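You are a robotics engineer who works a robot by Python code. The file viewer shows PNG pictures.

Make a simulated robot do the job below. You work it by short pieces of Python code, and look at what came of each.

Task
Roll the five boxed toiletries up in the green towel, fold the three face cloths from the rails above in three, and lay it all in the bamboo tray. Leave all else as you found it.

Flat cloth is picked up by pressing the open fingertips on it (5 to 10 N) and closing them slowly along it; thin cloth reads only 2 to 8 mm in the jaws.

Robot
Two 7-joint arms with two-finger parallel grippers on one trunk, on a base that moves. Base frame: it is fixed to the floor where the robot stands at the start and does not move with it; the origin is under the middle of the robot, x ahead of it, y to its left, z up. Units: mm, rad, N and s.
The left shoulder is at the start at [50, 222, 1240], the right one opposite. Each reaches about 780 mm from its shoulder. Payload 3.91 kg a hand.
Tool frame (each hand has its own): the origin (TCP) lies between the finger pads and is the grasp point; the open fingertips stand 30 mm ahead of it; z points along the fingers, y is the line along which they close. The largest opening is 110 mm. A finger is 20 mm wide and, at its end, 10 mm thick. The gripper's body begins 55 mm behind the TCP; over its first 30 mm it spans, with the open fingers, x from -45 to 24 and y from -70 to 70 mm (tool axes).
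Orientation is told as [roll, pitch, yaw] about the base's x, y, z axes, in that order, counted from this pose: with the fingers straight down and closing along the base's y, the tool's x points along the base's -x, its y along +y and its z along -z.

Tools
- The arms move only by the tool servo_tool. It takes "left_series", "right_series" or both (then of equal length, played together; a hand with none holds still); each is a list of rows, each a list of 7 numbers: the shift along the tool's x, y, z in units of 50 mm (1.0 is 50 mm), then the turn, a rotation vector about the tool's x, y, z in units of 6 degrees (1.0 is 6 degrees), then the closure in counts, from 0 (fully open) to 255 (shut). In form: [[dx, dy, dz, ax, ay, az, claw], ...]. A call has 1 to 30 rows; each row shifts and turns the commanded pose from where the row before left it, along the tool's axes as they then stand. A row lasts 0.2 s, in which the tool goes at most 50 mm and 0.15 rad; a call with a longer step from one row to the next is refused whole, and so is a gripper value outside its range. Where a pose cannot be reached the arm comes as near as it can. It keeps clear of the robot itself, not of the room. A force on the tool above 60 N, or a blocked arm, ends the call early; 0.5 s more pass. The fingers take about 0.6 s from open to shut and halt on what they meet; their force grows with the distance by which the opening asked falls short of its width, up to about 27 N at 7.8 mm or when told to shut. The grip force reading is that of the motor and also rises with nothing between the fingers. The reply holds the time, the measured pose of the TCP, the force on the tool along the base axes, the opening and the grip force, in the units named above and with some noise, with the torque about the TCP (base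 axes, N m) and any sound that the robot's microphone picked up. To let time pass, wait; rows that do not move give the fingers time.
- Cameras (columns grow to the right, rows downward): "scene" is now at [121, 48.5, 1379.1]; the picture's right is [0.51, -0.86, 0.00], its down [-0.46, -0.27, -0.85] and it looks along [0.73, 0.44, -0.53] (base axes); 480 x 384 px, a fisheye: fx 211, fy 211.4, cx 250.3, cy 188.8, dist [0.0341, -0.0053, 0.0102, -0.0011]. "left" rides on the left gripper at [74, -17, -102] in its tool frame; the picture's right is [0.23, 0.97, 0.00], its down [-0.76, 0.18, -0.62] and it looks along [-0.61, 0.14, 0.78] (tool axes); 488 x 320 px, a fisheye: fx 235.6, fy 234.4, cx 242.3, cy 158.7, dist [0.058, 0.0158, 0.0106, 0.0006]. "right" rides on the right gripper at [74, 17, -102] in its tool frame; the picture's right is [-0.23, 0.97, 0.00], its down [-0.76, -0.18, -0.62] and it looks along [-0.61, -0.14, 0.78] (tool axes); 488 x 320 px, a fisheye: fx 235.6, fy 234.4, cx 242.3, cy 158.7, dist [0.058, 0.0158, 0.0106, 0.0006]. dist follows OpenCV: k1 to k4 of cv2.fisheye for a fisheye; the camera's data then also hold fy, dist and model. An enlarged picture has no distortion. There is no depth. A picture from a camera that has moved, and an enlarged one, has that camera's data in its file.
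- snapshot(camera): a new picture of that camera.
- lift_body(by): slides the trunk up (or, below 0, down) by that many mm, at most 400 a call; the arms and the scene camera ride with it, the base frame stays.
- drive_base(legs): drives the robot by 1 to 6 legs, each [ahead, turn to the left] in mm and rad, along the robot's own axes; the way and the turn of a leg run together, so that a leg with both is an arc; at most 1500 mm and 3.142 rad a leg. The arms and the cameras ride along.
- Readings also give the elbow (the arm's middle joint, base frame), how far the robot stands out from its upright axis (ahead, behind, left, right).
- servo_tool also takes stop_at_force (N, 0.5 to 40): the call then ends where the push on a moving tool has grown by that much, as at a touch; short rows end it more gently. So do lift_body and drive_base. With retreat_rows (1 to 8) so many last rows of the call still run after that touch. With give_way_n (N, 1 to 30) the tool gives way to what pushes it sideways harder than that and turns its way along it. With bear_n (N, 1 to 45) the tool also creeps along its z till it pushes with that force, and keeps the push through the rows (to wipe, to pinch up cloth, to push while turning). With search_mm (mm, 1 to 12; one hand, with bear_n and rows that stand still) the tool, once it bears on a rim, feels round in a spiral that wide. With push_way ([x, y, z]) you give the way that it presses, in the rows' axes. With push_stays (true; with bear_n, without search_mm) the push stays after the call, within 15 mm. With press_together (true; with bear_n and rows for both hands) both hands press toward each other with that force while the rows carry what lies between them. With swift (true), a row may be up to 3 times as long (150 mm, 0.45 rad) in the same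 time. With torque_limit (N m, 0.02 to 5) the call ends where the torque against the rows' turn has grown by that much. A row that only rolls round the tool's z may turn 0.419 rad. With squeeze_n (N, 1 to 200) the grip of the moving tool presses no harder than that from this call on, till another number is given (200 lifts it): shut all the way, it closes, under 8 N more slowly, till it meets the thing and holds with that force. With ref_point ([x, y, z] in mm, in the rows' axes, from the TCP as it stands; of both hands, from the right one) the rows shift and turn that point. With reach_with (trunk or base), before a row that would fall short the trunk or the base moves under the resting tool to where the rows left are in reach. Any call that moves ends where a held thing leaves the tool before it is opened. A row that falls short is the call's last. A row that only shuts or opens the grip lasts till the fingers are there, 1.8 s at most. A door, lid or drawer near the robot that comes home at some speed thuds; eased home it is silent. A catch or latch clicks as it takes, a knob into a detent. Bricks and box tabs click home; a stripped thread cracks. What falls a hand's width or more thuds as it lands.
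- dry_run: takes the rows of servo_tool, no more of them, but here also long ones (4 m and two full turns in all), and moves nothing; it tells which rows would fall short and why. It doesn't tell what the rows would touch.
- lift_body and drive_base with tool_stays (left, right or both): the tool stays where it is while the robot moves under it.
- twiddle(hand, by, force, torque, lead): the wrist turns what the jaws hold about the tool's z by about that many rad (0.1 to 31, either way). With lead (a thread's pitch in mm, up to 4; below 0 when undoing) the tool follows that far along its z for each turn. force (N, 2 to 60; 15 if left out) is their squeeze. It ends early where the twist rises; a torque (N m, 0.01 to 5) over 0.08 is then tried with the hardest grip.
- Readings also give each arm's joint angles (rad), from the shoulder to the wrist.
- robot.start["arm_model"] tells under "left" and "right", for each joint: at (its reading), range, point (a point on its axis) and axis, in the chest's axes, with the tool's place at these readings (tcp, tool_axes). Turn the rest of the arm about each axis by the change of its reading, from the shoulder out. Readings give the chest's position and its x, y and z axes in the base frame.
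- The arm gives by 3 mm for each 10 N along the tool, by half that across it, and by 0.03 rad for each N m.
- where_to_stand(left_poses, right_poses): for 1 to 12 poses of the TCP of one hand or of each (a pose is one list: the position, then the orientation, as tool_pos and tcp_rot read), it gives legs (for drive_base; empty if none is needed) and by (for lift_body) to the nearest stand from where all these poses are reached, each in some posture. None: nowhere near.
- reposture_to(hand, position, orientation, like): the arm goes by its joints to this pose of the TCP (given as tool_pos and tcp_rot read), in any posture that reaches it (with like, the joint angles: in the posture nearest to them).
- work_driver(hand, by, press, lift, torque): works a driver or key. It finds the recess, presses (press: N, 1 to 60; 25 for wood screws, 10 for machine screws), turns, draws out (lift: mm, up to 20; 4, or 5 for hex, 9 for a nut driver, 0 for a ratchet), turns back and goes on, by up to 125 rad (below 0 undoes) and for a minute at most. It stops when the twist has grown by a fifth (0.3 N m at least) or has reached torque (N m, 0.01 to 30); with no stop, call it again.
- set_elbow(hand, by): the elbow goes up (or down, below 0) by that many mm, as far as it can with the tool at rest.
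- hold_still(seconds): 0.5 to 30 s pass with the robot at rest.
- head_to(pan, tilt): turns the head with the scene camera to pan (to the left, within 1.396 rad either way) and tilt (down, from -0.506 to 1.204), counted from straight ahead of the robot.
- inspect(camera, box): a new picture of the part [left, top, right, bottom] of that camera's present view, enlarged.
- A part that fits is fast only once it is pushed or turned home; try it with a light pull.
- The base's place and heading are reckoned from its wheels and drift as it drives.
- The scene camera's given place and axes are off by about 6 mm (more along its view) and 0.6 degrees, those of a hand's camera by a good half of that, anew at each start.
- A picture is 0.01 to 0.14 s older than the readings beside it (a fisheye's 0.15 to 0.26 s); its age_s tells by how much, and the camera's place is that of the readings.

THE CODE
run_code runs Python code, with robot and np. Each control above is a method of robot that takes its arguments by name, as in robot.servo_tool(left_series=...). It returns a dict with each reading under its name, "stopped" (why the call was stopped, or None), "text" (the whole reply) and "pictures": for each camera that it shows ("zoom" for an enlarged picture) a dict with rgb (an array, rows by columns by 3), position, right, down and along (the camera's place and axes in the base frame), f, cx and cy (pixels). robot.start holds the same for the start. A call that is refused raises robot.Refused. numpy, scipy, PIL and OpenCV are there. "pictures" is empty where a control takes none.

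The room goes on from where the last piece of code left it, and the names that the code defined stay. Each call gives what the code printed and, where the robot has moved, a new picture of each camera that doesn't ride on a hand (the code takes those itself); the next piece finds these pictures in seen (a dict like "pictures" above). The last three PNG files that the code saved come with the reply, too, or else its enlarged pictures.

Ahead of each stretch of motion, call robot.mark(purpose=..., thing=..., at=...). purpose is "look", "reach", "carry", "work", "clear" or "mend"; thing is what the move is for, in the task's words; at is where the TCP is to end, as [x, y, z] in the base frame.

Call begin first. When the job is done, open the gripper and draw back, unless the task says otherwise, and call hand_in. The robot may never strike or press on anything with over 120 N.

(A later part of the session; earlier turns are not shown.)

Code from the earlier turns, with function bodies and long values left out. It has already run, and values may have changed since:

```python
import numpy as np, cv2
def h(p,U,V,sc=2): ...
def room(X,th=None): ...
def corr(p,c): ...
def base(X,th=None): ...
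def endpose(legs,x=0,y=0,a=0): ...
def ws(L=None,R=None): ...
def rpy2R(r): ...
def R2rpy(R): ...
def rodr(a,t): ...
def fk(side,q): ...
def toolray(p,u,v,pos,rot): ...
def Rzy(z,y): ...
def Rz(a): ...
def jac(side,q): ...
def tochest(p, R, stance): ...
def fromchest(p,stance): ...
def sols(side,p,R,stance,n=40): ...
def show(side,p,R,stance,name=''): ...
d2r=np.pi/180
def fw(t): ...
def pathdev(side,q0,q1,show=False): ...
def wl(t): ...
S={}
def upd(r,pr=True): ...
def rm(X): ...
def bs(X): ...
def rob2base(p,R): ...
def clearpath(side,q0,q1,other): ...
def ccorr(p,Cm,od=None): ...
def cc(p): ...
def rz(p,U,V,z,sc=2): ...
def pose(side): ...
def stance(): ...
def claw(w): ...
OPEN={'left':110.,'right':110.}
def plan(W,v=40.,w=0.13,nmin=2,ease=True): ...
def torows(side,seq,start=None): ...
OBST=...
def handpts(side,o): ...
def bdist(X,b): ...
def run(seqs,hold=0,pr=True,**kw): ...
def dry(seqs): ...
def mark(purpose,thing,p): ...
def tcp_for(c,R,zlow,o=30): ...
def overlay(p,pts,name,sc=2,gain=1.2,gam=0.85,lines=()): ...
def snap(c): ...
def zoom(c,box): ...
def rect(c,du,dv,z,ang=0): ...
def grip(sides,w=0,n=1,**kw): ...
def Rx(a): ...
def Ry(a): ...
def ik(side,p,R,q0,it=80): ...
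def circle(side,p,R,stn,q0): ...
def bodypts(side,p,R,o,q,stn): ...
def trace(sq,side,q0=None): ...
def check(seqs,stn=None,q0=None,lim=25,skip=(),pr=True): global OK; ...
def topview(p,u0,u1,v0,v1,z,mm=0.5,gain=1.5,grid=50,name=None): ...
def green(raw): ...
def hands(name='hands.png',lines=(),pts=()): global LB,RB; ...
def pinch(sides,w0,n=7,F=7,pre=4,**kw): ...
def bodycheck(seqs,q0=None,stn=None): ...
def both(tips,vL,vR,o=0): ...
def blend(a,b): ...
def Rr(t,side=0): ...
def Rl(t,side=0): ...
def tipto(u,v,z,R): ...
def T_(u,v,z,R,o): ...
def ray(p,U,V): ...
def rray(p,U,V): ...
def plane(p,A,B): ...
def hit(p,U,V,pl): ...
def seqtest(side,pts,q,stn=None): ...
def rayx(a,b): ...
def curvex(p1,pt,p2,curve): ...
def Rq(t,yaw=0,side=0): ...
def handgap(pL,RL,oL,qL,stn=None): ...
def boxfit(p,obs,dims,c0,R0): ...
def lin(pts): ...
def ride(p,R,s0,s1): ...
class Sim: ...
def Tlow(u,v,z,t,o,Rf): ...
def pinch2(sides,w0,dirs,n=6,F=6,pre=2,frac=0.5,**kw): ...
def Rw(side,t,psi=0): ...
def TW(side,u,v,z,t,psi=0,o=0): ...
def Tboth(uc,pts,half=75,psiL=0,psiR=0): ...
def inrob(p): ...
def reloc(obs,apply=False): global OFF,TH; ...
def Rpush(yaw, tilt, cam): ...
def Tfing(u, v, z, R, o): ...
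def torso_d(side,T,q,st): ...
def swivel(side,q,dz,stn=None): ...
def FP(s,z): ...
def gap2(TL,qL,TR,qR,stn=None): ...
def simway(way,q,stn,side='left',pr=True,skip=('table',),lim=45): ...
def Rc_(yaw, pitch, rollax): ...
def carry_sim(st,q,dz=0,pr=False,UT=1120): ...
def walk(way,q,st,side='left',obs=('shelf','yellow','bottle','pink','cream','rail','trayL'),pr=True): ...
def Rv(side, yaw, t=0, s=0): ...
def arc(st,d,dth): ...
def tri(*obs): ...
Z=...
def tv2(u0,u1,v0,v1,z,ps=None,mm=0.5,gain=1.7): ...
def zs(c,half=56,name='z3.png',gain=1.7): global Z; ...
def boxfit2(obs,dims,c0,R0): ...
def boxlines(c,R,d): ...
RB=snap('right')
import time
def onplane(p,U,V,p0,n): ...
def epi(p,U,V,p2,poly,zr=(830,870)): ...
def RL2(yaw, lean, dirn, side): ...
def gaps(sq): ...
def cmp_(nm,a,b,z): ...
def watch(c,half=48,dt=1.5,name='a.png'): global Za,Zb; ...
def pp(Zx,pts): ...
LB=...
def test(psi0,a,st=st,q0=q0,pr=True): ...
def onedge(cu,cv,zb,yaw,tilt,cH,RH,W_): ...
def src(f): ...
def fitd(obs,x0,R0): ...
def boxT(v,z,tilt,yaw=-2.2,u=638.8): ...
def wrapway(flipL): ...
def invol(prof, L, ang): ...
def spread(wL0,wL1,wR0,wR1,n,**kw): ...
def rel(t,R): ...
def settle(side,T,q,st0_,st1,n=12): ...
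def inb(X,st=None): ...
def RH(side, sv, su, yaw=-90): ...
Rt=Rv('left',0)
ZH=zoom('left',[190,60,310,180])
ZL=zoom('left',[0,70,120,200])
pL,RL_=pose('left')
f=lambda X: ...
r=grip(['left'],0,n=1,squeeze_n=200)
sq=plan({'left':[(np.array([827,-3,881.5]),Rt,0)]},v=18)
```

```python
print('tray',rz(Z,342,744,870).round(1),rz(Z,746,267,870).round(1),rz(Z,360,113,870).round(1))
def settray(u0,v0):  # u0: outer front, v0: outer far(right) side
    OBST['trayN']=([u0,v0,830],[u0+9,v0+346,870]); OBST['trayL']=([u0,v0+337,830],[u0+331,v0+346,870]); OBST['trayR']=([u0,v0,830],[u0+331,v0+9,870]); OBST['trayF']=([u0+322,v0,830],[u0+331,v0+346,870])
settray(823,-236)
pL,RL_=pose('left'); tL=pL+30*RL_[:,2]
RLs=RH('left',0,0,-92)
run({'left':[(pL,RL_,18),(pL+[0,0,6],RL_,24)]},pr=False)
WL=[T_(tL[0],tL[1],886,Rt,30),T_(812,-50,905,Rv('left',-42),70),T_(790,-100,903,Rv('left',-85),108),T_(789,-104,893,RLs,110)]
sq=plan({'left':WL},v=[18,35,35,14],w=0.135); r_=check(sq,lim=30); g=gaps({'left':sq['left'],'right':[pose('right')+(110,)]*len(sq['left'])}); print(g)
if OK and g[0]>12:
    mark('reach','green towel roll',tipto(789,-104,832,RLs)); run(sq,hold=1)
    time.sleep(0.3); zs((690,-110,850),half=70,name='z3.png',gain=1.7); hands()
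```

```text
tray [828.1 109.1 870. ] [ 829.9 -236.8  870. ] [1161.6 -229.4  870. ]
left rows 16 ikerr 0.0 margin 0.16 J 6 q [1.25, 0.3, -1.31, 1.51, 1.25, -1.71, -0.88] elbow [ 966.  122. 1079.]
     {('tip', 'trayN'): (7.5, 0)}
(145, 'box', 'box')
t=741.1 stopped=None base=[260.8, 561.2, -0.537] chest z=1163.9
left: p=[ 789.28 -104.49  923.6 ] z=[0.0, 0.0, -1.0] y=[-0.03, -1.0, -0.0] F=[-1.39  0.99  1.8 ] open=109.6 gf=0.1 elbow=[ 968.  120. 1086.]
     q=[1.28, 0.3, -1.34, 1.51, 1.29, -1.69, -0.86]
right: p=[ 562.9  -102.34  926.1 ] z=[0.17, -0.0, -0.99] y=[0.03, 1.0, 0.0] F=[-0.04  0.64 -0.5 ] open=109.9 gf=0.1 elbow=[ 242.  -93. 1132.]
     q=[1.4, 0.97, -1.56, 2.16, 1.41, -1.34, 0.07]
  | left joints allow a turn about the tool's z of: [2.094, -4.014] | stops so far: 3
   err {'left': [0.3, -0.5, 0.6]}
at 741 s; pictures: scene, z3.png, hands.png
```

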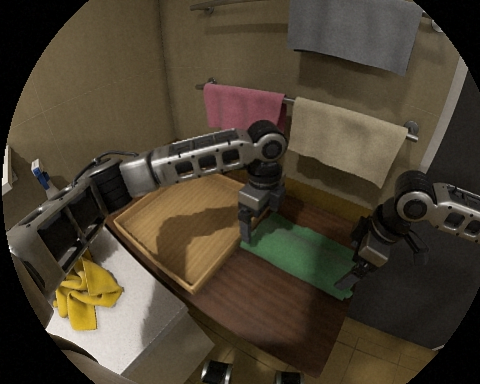

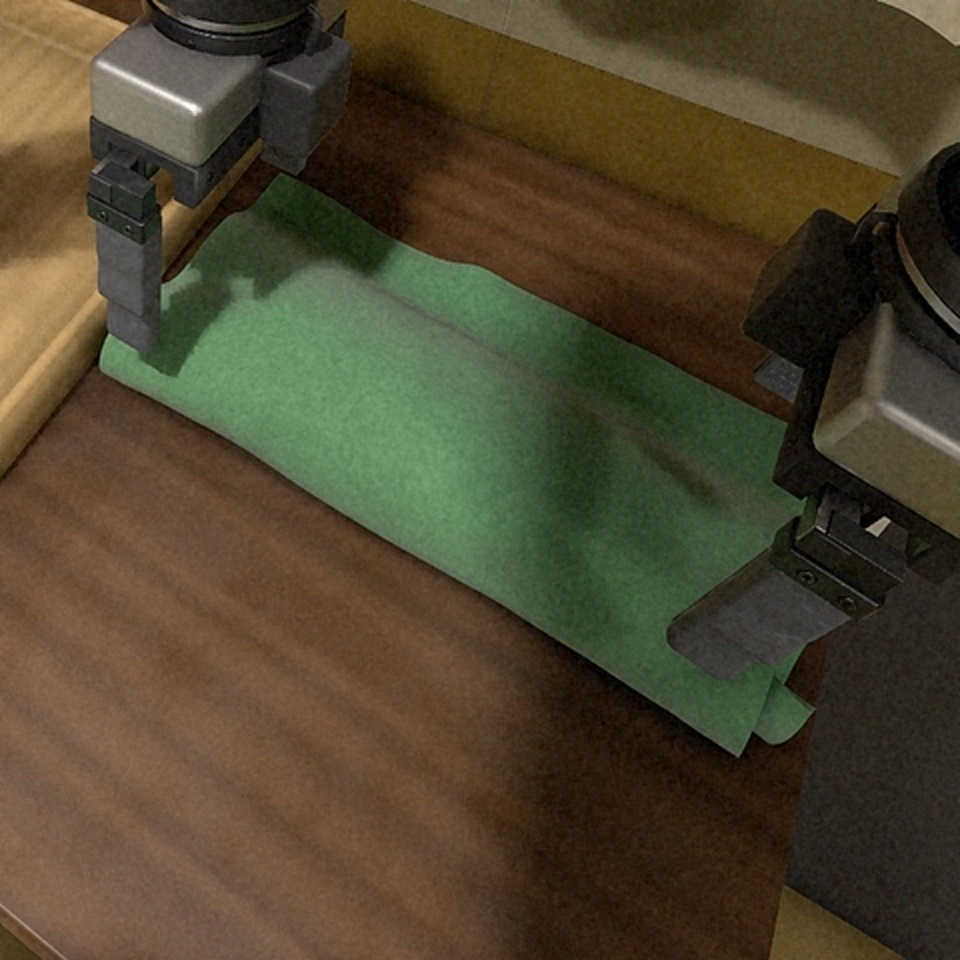

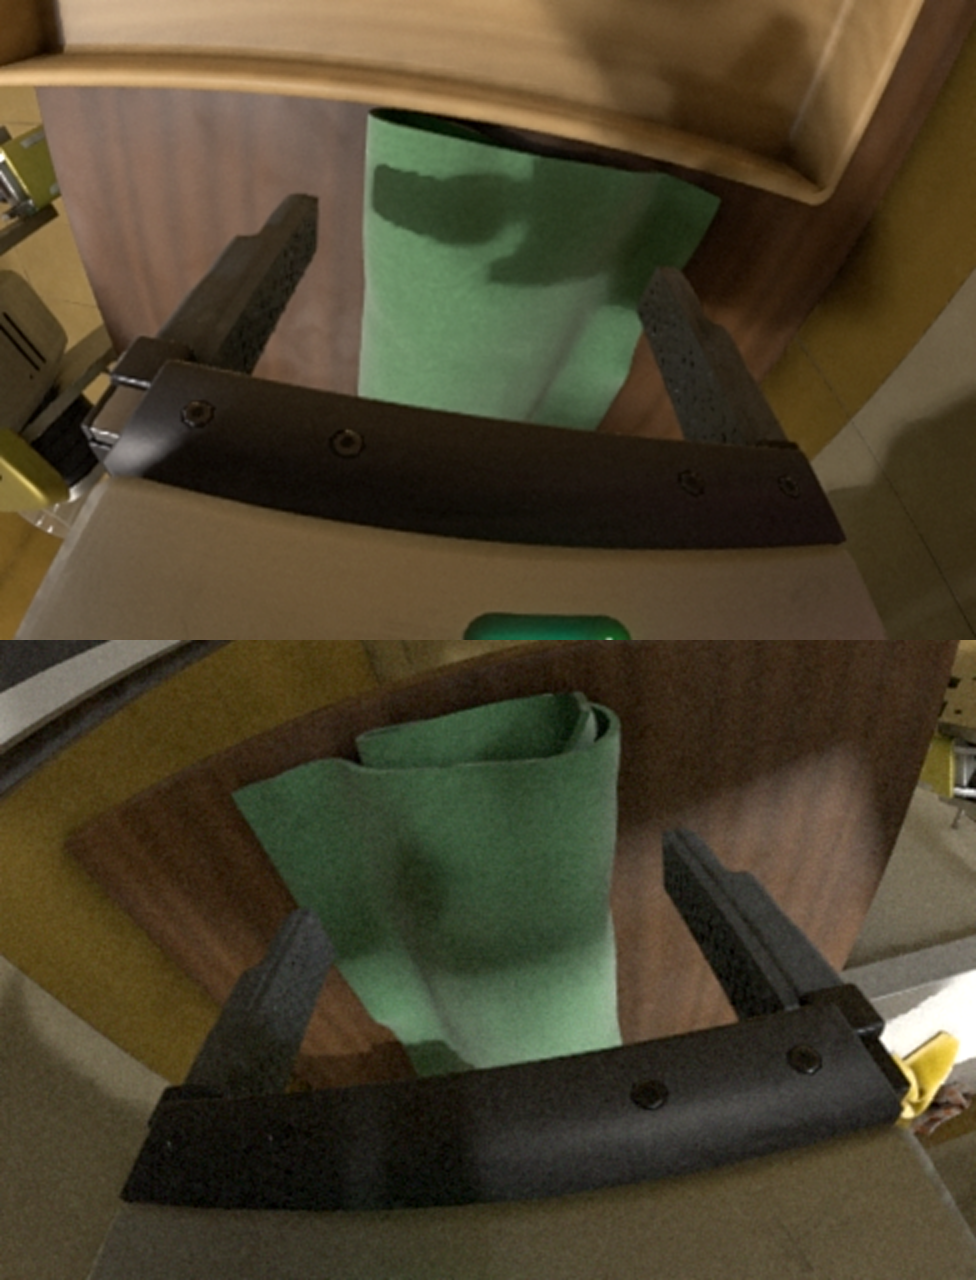

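```python
print('L near',[rz(LB,U,V,848)[:2].round(1).tolist() for U,V in [(368,115),(363,200),(365,280),(358,390)]],'tail corner',rz(LB,721,199,833).round(1),'end',rz(LB,640,173,850).round(1),rz(LB,500,150,853).round(1),'tray',rz(LB,370,102,868).round(1),rz(LB,820,203,868).round(1))
print('R near',[rz(RB,U,V,848)[:2].round(1).tolist() for U,V in [(621,90),(613,200),(610,270),(620,400)]],'tail corner',rz(RB,233,156,833.9).round(1),'inner',rz(RB,357,100,846.7).round(1),'table corner',rz(RB,64,203,830).round(1))
print('scene near',[rz(Z,U,V,843)[:2].round(1).tolist() for U,V in [(100,368),(230,440),(350,520),(490,597),(738,756)]])
```

```text
L near [[813.5, -54.2], [777.5, -54.9], [737.4, -57.7], [661.5, -55.8]] tail corner [ 805.1 -212.3  833. ] end [ 811.9 -162.1  850. ] [ 809.7 -105.5  853. ] tray [823.7 -58.6 868. ] [ 826.5 -235.1  868. ]
R near [[546.0, -42.0], [594.7, -49.7], [635.5, -54.3], [760.6, -54.3]] tail corner [ 531.6 -201.   833.9] inner [ 524.3 -134.9  846.7] table corner [ 516.1 -311.6  830. ]
scene near [[816.0, -52.6], [749.2, -53.6], [691.0, -49.3], [632.8, -50.6], [541.4, -45.3]]
at 741 s; pictures: none, as the robot has not moved
```

```python
RLs=RH('left',0.8,0,-92); RRs=RH('right',0.8,10,-92)
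TL=T_(787,-103.5,833.5,RLs,110); TR=T_(569,-95,835,RRs,110)
sq=plan({'left':[T_(787,-103,872,RLs,110),TL],'right':[T_(568,-95,873,RRs,110),TR]},v=[14,12]); r_=check(sq,lim=25); print(gaps(sq))
if OK:
    run(sq,pr=False); print(room(S['left_wrist_force']),room(S['right_wrist_force']))
    rows=[[0,0,0,0,0,0,claw(110)]]*3+[[0,0,0,0,0,0,claw(w)] for w in np.linspace(110,54,8)[1:]]
    r=robot.servo_tool(left_series=rows,right_series=rows,bear_n=4,squeeze_n=12); OPEN['left']=OPEN['right']=54; upd(r)
    time.sleep(0.3); zs((690,-110,850),half=70,name='z3.png',gain=1.7); hands()
```

```text
left rows 7 ikerr 0.0001 margin 0.33 J 6 q [1.19, 0.3, -1.41, 1.47, 1.19, -1.57, -0.88] elbow [ 963.  128. 1059.]
     {('tip', 'trayN'): (23.7, 2), ('tip', 'table'): (2.6, 6), ('fing', 'trayN'): (23.6, 6)}
right rows 7 ikerr 0.0001 margin 0.34 J 4 q [1.27, 0.94, -1.64, 2.13, 1.23, -1.23, 0.11] elbow [ 247.  -91. 1107.]
     {('tip', 'table'): (2.7, 6)}
(144, 'box', 'box')
[0.5  1.73 1.7 ] [0.66 1.62 0.3 ]
t=753.3 stopped=None base=[260.8, 561.2, -0.537] chest z=1164.1
left: p=[ 786.85 -103.25  862.3 ] z=[-0.0, -0.02, -1.0] y=[-0.04, -1.0, 0.02] F=[-0.31  1.81  4.4 ] open=54.0 gf=1.0 elbow=[ 964.  128. 1060.]
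     q=[1.19, 0.3, -1.42, 1.47, 1.2, -1.55, -0.88]
right: p=[564.62 -95.09 863.3 ] z=[0.17, -0.02, -0.98] y=[0.03, 1.0, -0.01] F=[-0.33  1.09  4.  ] open=52.1 gf=1.0 elbow=[ 248.  -91. 1104.]
     q=[1.26, 0.94, -1.63, 2.13, 1.21, -1.23, 0.1]
  | left joints allow a turn about the tool's z of: [2.094, -4.363] | right joints allow a turn about the tool's z of: [2.967, -3.142] | stops so far: 3
at 753 s; pictures: scene, z3.png, hands.png
```

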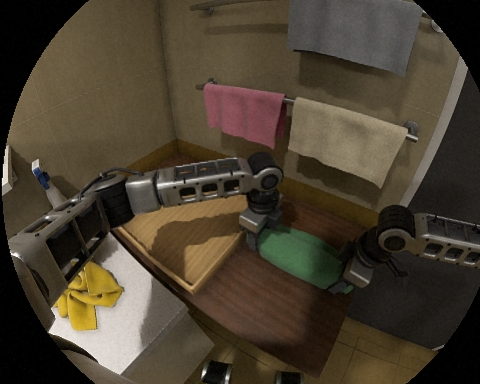

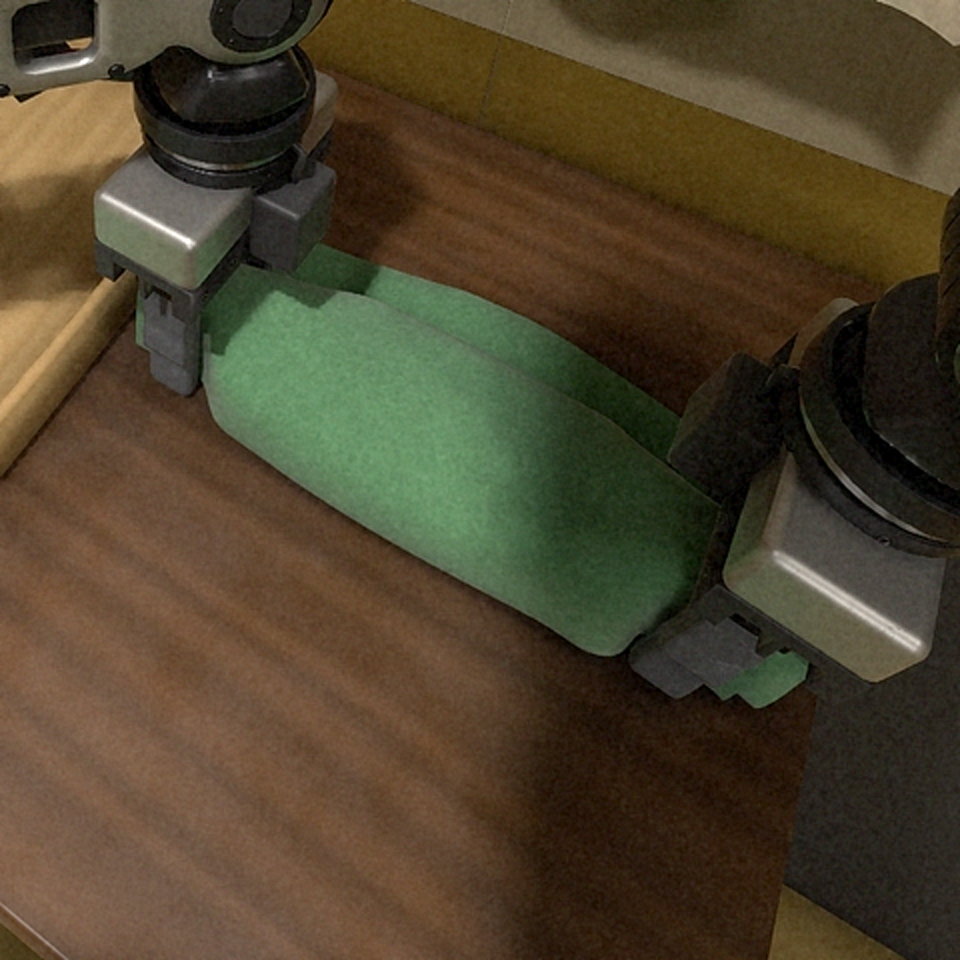

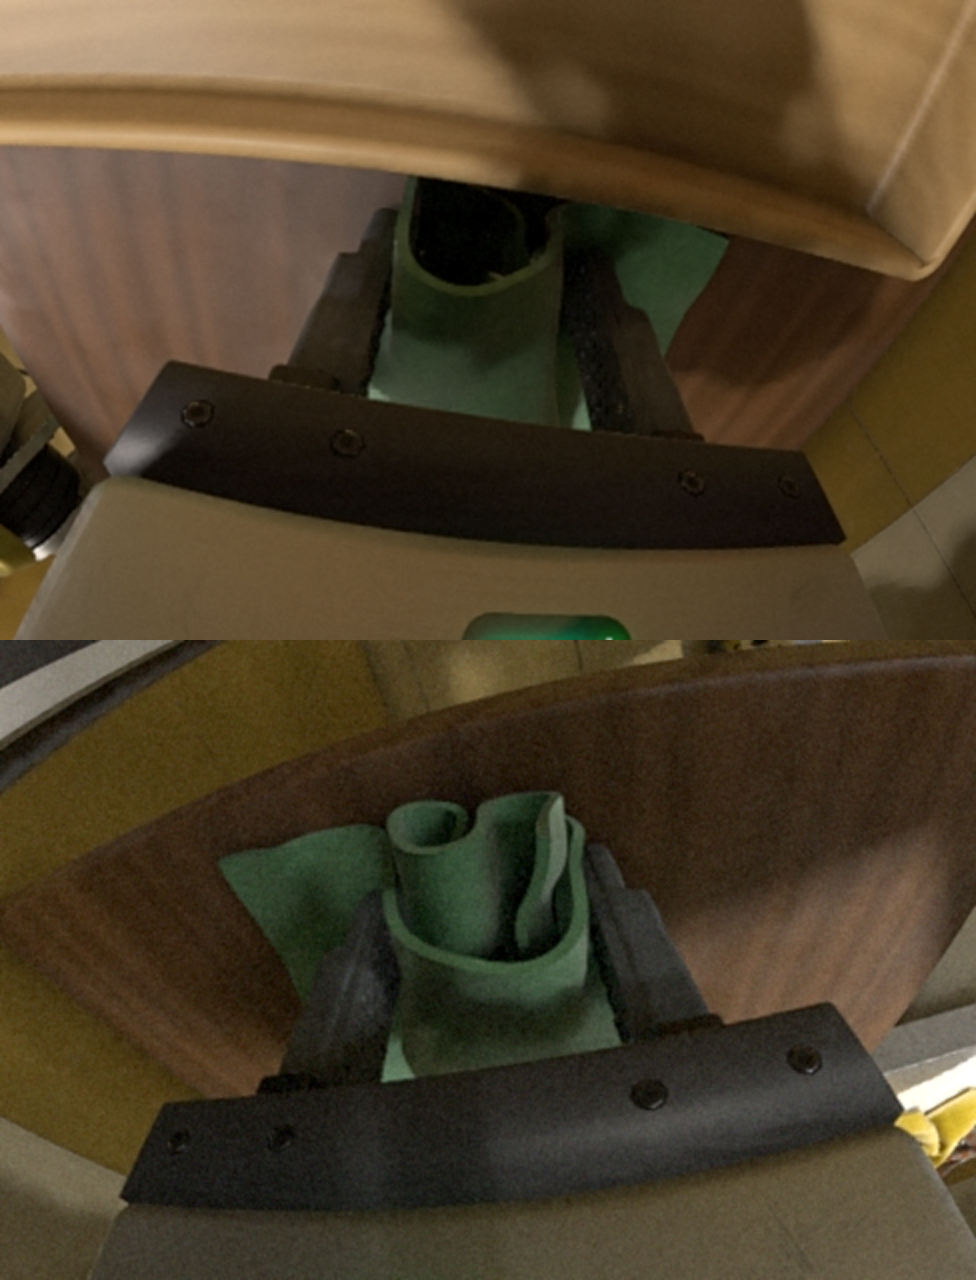

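```python
rows=[[0,0,0,0,0,0,claw(w)] for w in (44,34,24,14,0)]
r=robot.servo_tool(left_series=rows,right_series=rows,squeeze_n=12); OPEN['left']=OPEN['right']=0; upd(r)
time.sleep(0.3); zs((690,-110,850),half=70,name='z3.png',gain=1.7); hands()
```

```text
t=757.7 stopped=None base=[260.8, 561.2, -0.537] chest z=1164.1
left: p=[ 784.25 -103.12  863.1 ] z=[-0.01, -0.02, -1.0] y=[-0.04, -1.0, 0.02] F=[-3.54  1.41  6.4 ] open=14.0 gf=10.8 elbow=[ 964.  128. 1059.]
     q=[1.19, 0.3, -1.41, 1.48, 1.2, -1.55, -0.88]
right: p=[566.33 -95.45 863.6 ] z=[0.18, -0.02, -0.98] y=[0.03, 1.0, -0.01] F=[6.57 0.6  5.3 ] open=17.6 gf=9.9 elbow=[ 247.  -91. 1103.]
     q=[1.25, 0.94, -1.62, 2.12, 1.22, -1.23, 0.09]
  | left joints allow a turn about the tool's z of: [2.094, -4.363] | right joints allow a turn about the tool's z of: [2.967, -3.142] | stops so far: 3
at 759 s; pictures: scene, z3.png, hands.png
```

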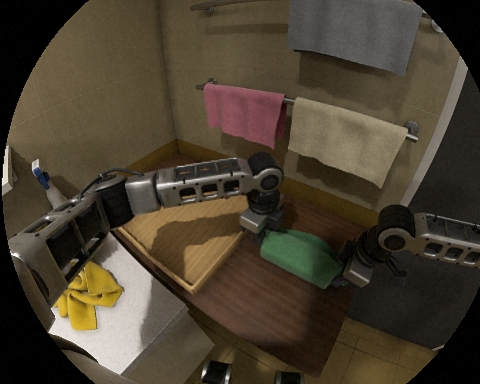

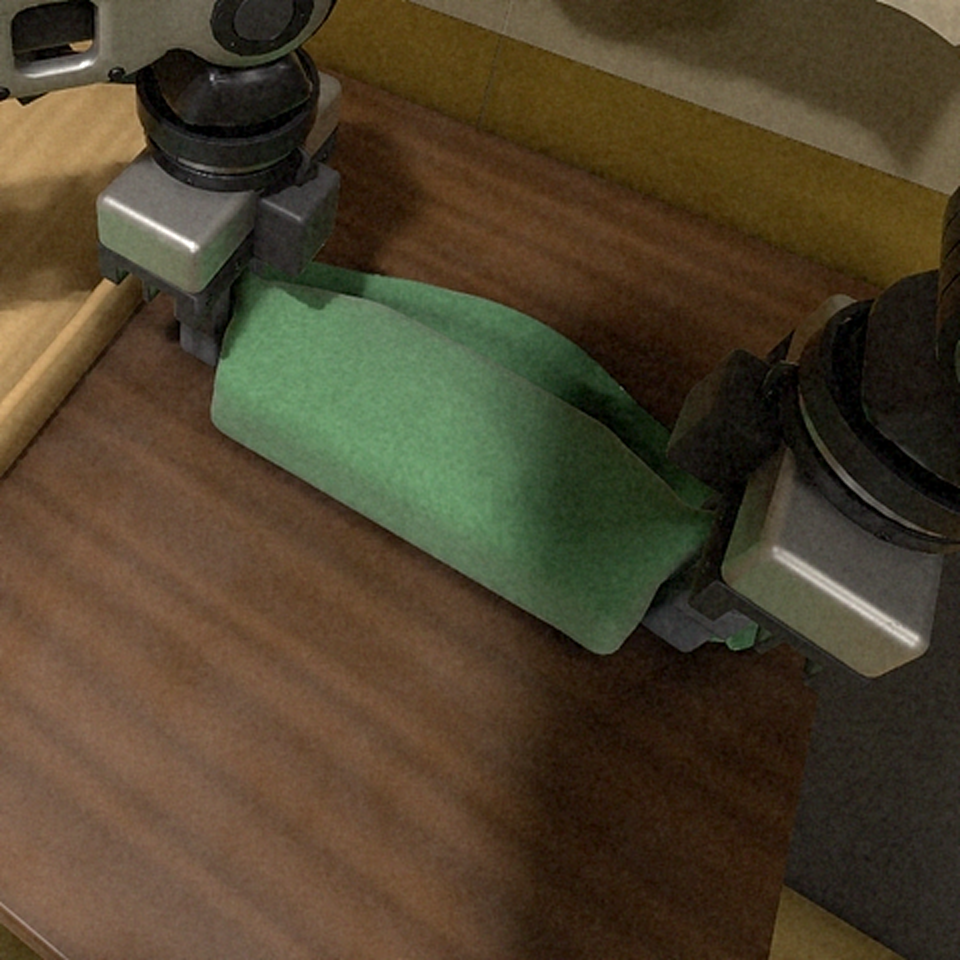

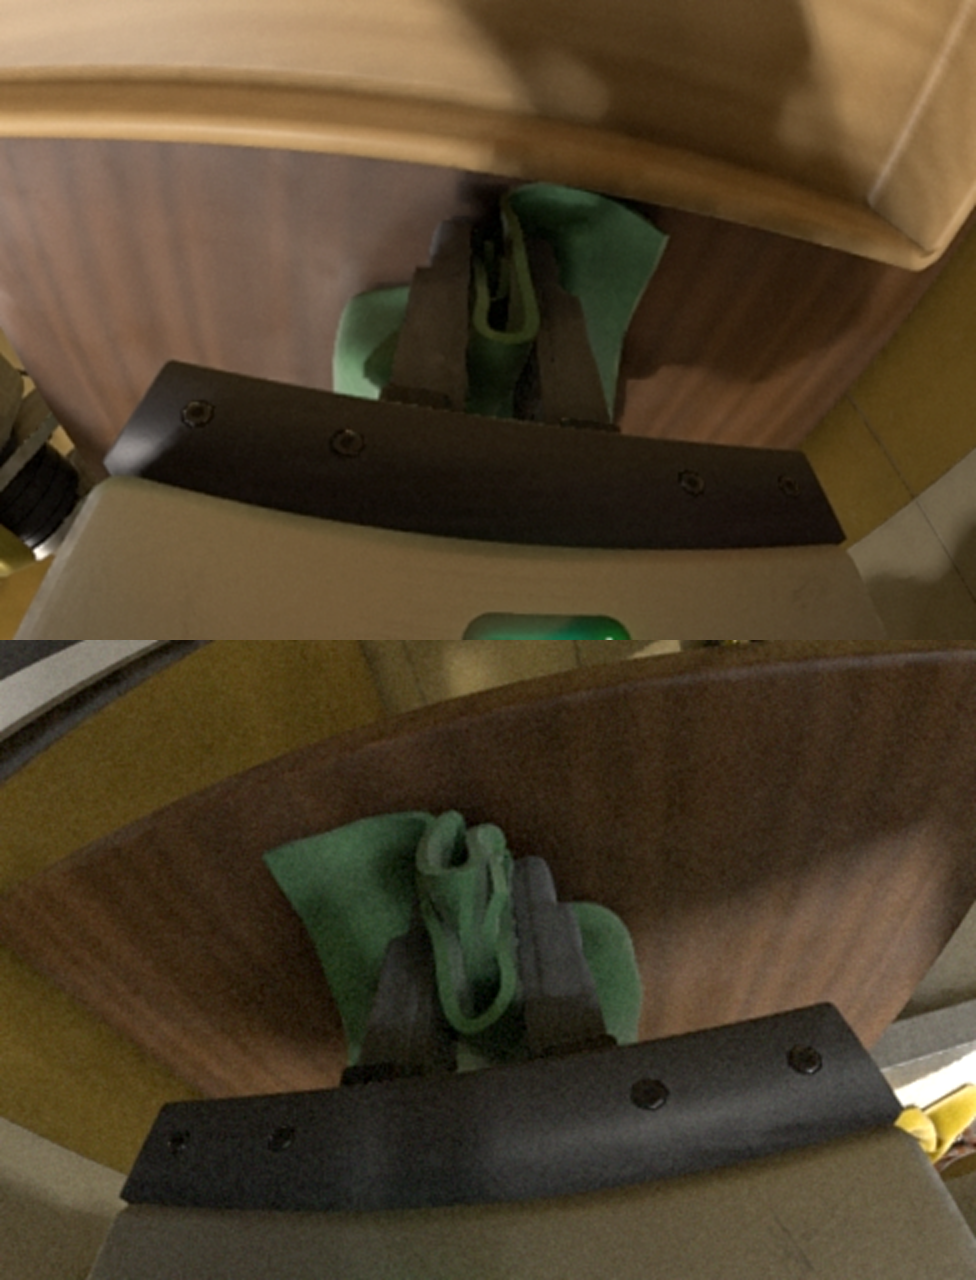

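```python
pL,RL_=pose('left'); pR,RR_=pose('right')
mark('carry','green towel roll',tipto(1098,-176,843,RH('left',10,8,-90)))
sq={'left':[(pL+np.array([-a,0,z]),RL_,0) for a,z in((2,4),(3.5,11),(4,19),(4,24))],'right':[(pR+np.array([a,0,z]),RR_,0) for a,z in((2,4),(3.5,11),(4,19),(4,24))]}
r=run(sq,hold=1); time.sleep(0.2); zs((690,-110,860),half=62,name='z3.png',gain=1.7); hands()
```

```text
t=760.9 stopped=None base=[260.8, 561.2, -0.537] chest z=1164.0
left: p=[ 782.75 -103.16  884.3 ] z=[-0.0, -0.02, -1.0] y=[-0.04, -1.0, 0.02] F=[-1.85  0.33 -1.3 ] open=12.2 gf=9.4 elbow=[ 964.  125. 1068.]
     q=[1.22, 0.3, -1.39, 1.5, 1.22, -1.6, -0.86]
right: p=[568.82 -94.52 885.1 ] z=[0.18, -0.01, -0.98] y=[0.03, 1.0, -0.0] F=[ 0.45  0.29 -2.7 ] open=15.4 gf=10.6 elbow=[ 249.  -93. 1111.]
     q=[1.29, 0.94, -1.59, 2.15, 1.27, -1.28, 0.1]
  | left joints allow a turn about the tool's z of: [2.094, -4.189] | right joints allow a turn about the tool's z of: [2.967, -3.142] | stops so far: 3
   err {'left': [2.5, -0.0, -2.8], 'right': [-1.5, 0.9, -2.5]}
at 761 s; pictures: scene, z3.png, hands.png
```

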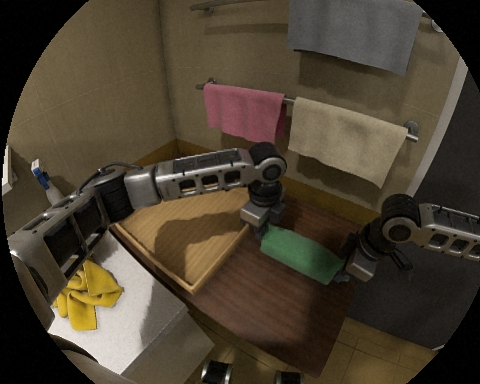

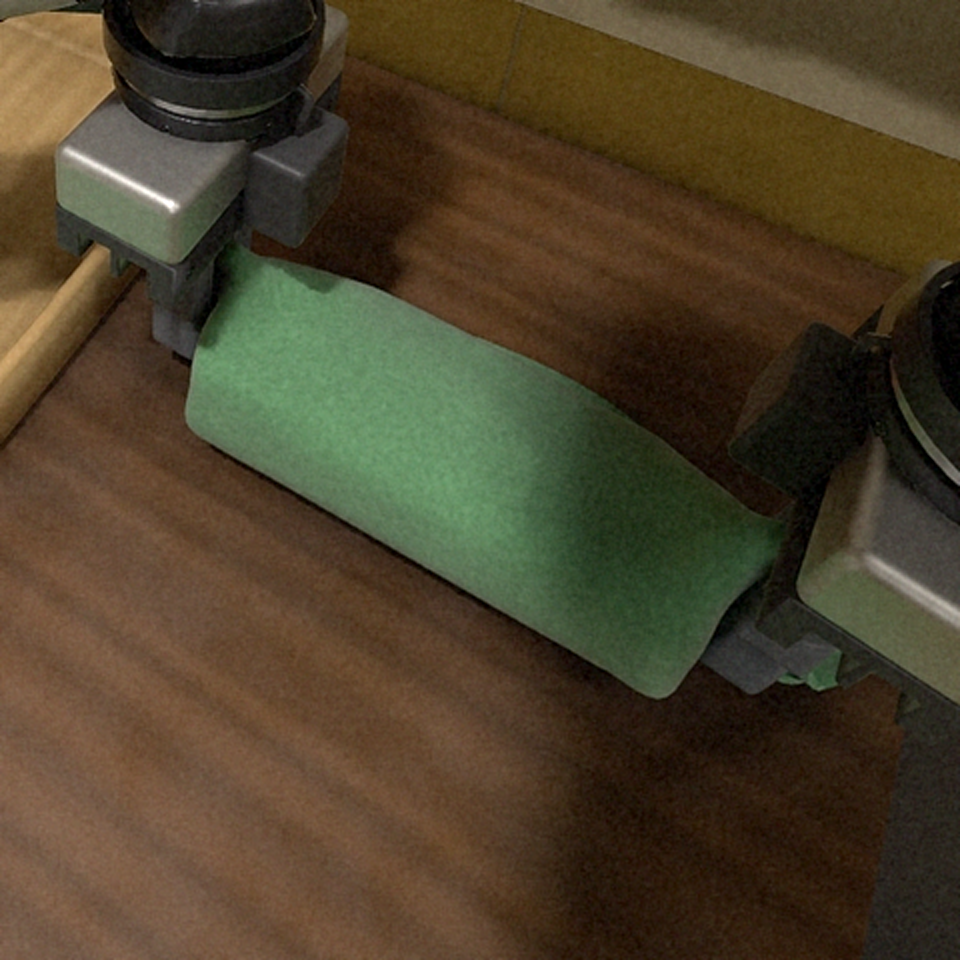

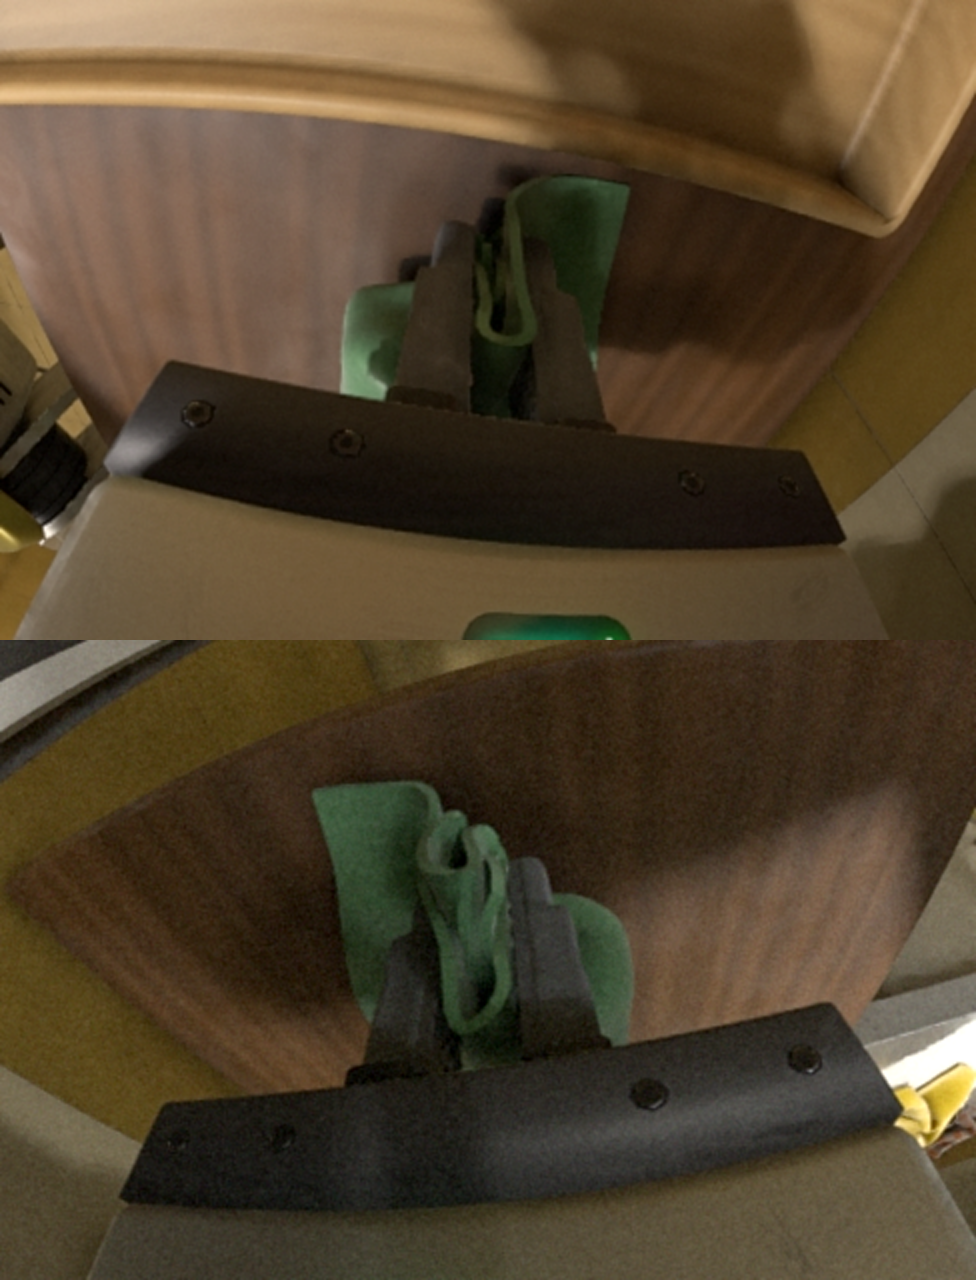

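```python
settray(824,-235)
pL,RL_=pose('left'); pR,RR_=pose('right'); tL=pL+30*RL_[:,2]; tR=pR+30*RR_[:,2]; print(tL,tR)
def both_(du,v,z,sv,suL,dy):
    # dy: turn of the roll's axis (deg)
    d=(tL-tR); d=Rz(dy*d2r)@np.array([d[0],d[1],0]); c=np.array([(tL[0]+tR[0])/2+du,v,z])
    return T_(*(c+d/2),RH('left',sv,suL,-92+dy),0),T_(*(c-d/2+[0,0,1]),RH('right',sv,10,-92+dy),0)
ww=[both_(0,-99,885,0.8,0,0),both_(35,-100,918,1,0,0.3),both_(160,-102,923,1,2,1.5),both_(290,-104,920,2,4,2.5),both_(318,-104,905,2,5,2.7)]
sq=plan({'left':[w[0] for w in ww],'right':[w[1] for w in ww]},v=[14,18,26,24,14],w=0.1); r_=check(sq,lim=45); g=gaps(sq); print(g); bodycheck(sq)
w2=[ww[-1],both_(318,-125,880,4,6,2.7),both_(318,-165,843,8,7,2.7)]
check({'left':lin([w[0] for w in w2]),'right':lin([w[1] for w in w2])},q0=r_,lim=45)
```

```text
[ 782.73 -103.73  854.31] [574.19 -94.84 855.59]
left rows 19 ikerr 0.0 margin 0.3 J 6 q [1.37, 0.65, -1.31, 1.01, 1.27, -1.56, -1.64] elbow [1040.  190. 1119.]
     {('tip', 'table'): (30.7, 0), ('tip', 'trayN'): (30.9, 0), ('fing', 'trayN'): (34.5, 0), ('upper', 'shelf'): (19.9, 15), ('elbow', 'shelf'): (13.7, 15)}
right rows 19 ikerr 0.0 margin 0.22 J 2 q [1.45, -0.18, -1.53, 0.93, 1.41, -1.38, -0.05] elbow [ 567.  -65. 1131.]
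     {('tip', 'table'): (30.2, 0)}
(126, 'box', 'box')
  torso left {}
  torso right {}
left rows 4 ikerr 0.0 margin 0.49 J 6 q [1.3, 0.42, -1.32, 0.64, 1.22, -1.3, -1.74] elbow [ 995.  141. 1095.]
     {('tip', 'trayF'): (35.1, 2), ('elbow', 'shelf'): (25.1, 0), ('upper', 'shelf'): (26.4, 0), ('tip', 'table'): (10.4, 3), ('fing', 'trayF'): (38.1, 3), ('fing', 'table'): (34.4, 3)}
right rows 4 ikerr 0.0001 margin 0.14 J 2 q [1.36, -0.26, -1.6, 0.63, 1.33, -1.22, -0.25] elbow [ 583.  -46. 1104.]
     {('tip', 'table'): (10.9, 3), ('fing', 'table'): (34.7, 3), ('fing', 'trayN'): (44.7, 3)}
at 761 s; pictures: none, as the robot has not moved
```

```python
ww=[both_(0,-99,885,0.8,0,0),both_(35,-106,915,1,0,0.3),both_(160,-122,918,1,2,1.5),both_(290,-124,915,1,4,2.5),both_(318,-120,902,1,5,2.7)]
sq=plan({'left':[w[0] for w in ww],'right':[w[1] for w in ww]},v=[14,18,26,24,14],w=0.1); r_=check(sq,lim=45); g=gaps(sq); print(g)
w2=[ww[-1],both_(318,-135,880,4,6,2.7),both_(318,-166,843,8,7,2.7)]
check({'left':lin([w[0] for w in w2]),'right':lin([w[1] for w in w2])},q0=r_,lim=45)
```

```text
left rows 19 ikerr 0.0 margin 0.31 J 6 q [1.39, 0.56, -1.32, 0.87, 1.27, -1.56, -1.69] elbow [1025.  167. 1121.]
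     {('tip', 'table'): (30.8, 0), ('tip', 'trayN'): (30.9, 0), ('fing', 'trayN'): (34.6, 0), ('upper', 'shelf'): (33.6, 14), ('elbow', 'shelf'): (36.2, 14)}
right rows 19 ikerr 0.0 margin 0.2 J 2 q [1.45, -0.2, -1.52, 0.84, 1.43, -1.37, -0.14] elbow [ 571.  -62. 1130.]
     {('tip', 'table'): (30.3, 0)}
(126, 'box', 'box')
left rows 3 ikerr 0.0001 margin 0.55 J 6 q [1.31, 0.42, -1.32, 0.63, 1.22, -1.3, -1.75] elbow [ 994.  140. 1096.]
     {('tip', 'trayF'): (35.1, 1), ('elbow', 'shelf'): (44.7, 0), ('upper', 'shelf'): (39.3, 0), ('tip', 'table'): (10.4, 2), ('fing', 'trayF'): (38.1, 2), ('fing', 'table'): (34.4, 2)}
right rows 3 ikerr 0.0 margin 0.14 J 2 q [1.36, -0.26, -1.6, 0.62, 1.34, -1.22, -0.26] elbow [ 584.  -46. 1104.]
     {('tip', 'table'): (10.9, 2), ('fing', 'table'): (34.7, 2), ('fing', 'trayN'): (44.7, 2)}
at 761 s; pictures: none, as the robot has not moved
```

```python
r=run(sq,hold=1); time.sleep(0.2); zs((990,-120,880),half=55,name='z3.png',gain=1.6); hands()
```

```text
t=765.2 stopped=None base=[260.8, 561.2, -0.537] chest z=1164.5
left: p=[1097.86 -118.26  932.7 ] z=[0.09, -0.02, -1.0] y=[0.01, -1.0, 0.02] F=[-0.18 -0.6  -0.5 ] open=11.9 gf=10.2 elbow=[1025.  169. 1120.]
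     q=[1.38, 0.56, -1.3, 0.88, 1.25, -1.56, -1.68]
right: p=[ 887.06 -120.07  931.  ] z=[0.17, -0.02, -0.99] y=[-0.01, 1.0, -0.02] F=[ 0.   -0.86 -0.3 ] open=15.1 gf=10.3 elbow=[ 572.  -60. 1126.]
     q=[1.43, -0.21, -1.5, 0.83, 1.4, -1.38, -0.14]
  | left joints allow a turn about the tool's z of: [1.222, -4.712] | right joints allow a turn about the tool's z of: [3.142, -2.793] | stops so far: 3
   err {'left': [-0.3, 0.7, 0.8], 'right': [0.2, -0.1, -1.5]}
at 765 s; pictures: scene, z3.png, hands.png
```

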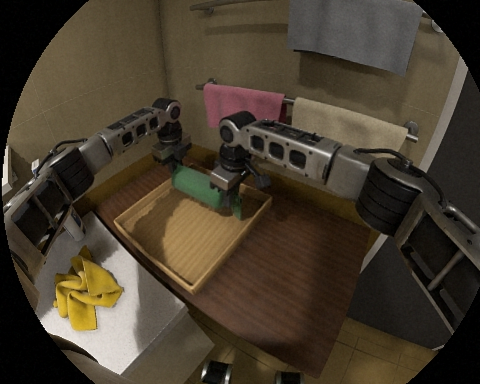

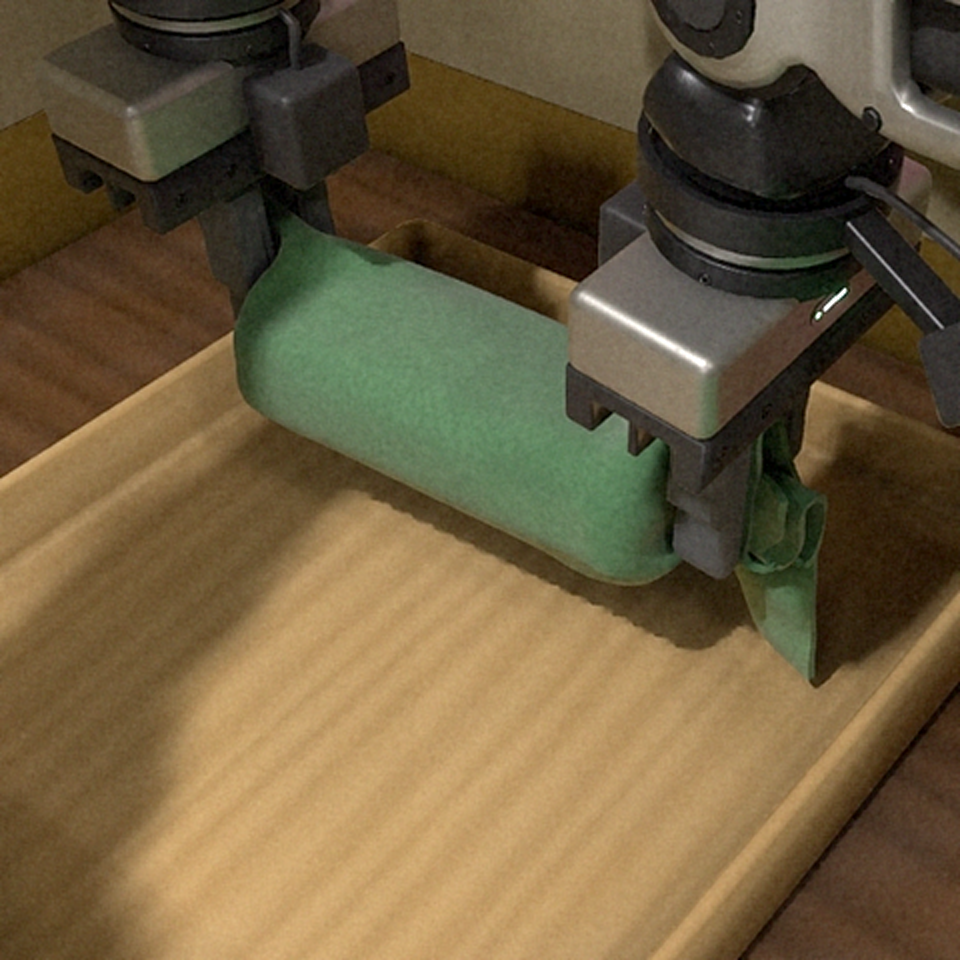

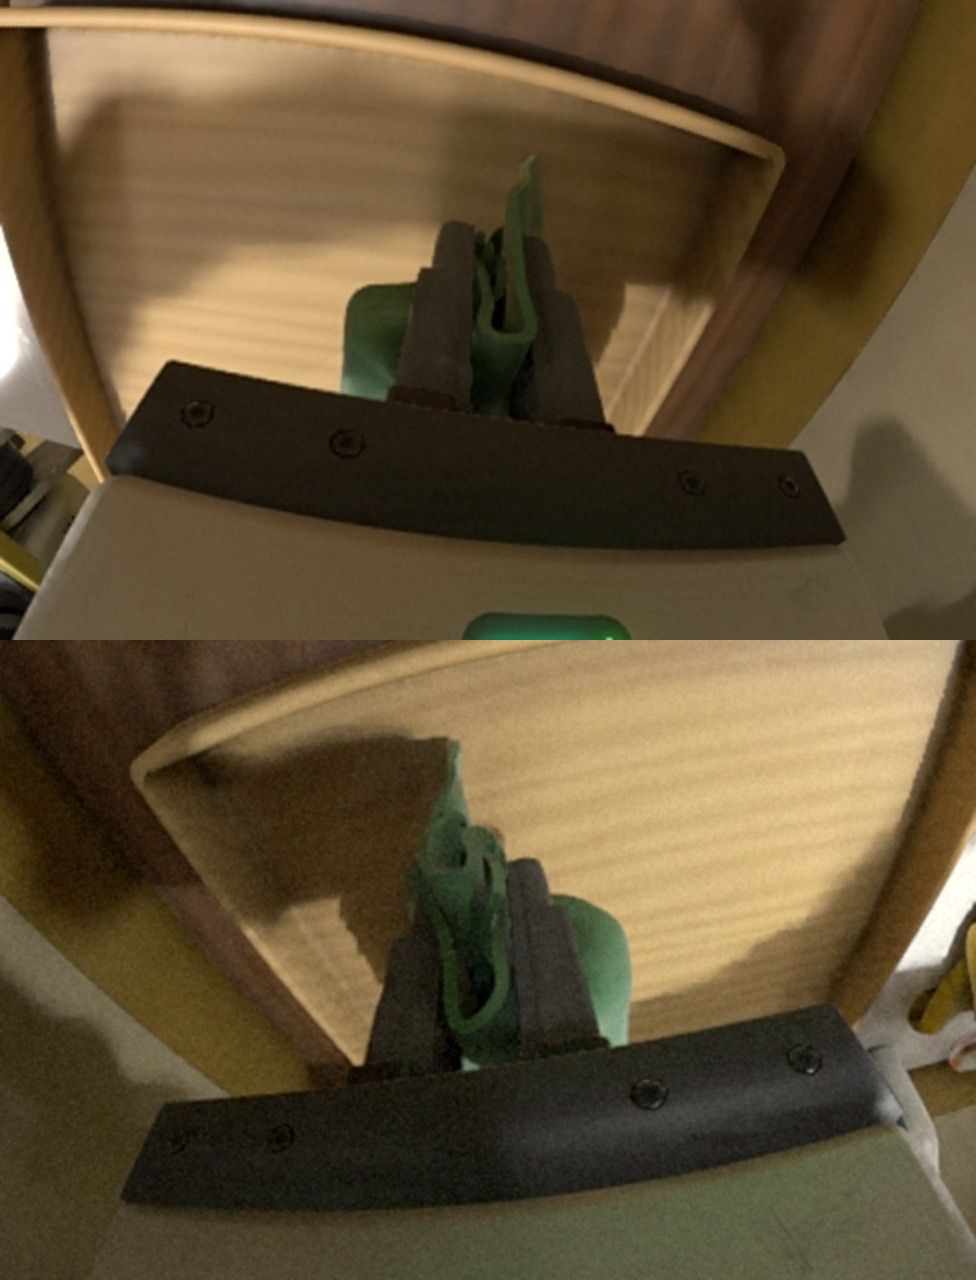

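```python
print('tail corner',tri((RB,457,100),(Z,812,681)))
ww=[both_(318,-131,893,2,5,2.7),both_(318,-147,880,4,6,2.7),both_(318,-161,867,6,7,2.7),both_(318,-169,856,7,7,2.7),both_(318,-170,846,8,7,2.7)]
sq=plan({'left':[w[0] for w in ww],'right':[w[1] for w in ww]},v=[9,10,10,8,6],w=0.1); r_=check(sq,lim=35); g=gaps(sq); print(g)
if OK:
    r=run(sq,hold=1); time.sleep(0.2); zs((990,-150,870),half=55,name='z3.png',gain=1.6); hands()
```

```text
tail corner (array([ 862.8, -122.6,  844.4]), np.float64(0.7))
left rows 11 ikerr 0.0001 margin 0.45 J 6 q [1.31, 0.39, -1.3, 0.59, 1.21, -1.3, -1.77] elbow [ 989.  134. 1098.]
     {('tip', 'table'): (13.4, 10)}
right rows 11 ikerr 0.0001 margin 0.13 J 2 q [1.36, -0.27, -1.57, 0.6, 1.32, -1.23, -0.28] elbow [ 585.  -44. 1104.]
     {('tip', 'table'): (13.9, 10), ('bar', 'pink'): (33.4, 7)}
(122, 'box', 'box')
t=767.7 stopped=None base=[260.8, 561.2, -0.537] chest z=1164.6
left: p=[1097.11 -165.71  876.3 ] z=[0.12, -0.14, -0.98] y=[0.01, -0.99, 0.14] F=[-1.25  1.01  3.2 ] open=11.9 gf=10.5 elbow=[ 987.  133. 1098.]
     q=[1.31, 0.38, -1.28, 0.57, 1.19, -1.31, -1.78]
right: p=[ 887.31 -165.78  877.1 ] z=[0.17, -0.13, -0.98] y=[-0.01, 0.99, -0.14] F=[0.21 1.33 1.4 ] open=15.1 gf=10.6 elbow=[ 586.  -42. 1104.]
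     q=[1.35, -0.28, -1.55, 0.59, 1.3, -1.24, -0.29]
  | left joints allow a turn about the tool's z of: [1.222, -4.887] | right joints allow a turn about the tool's z of: [3.316, -2.618] | stops so far: 3
   err {'left': [-0.1, -0.3, 0.8], 'right': [0.4, 0.6, 0.8]}
at 768 s; pictures: scene, z3.png, hands.png
```

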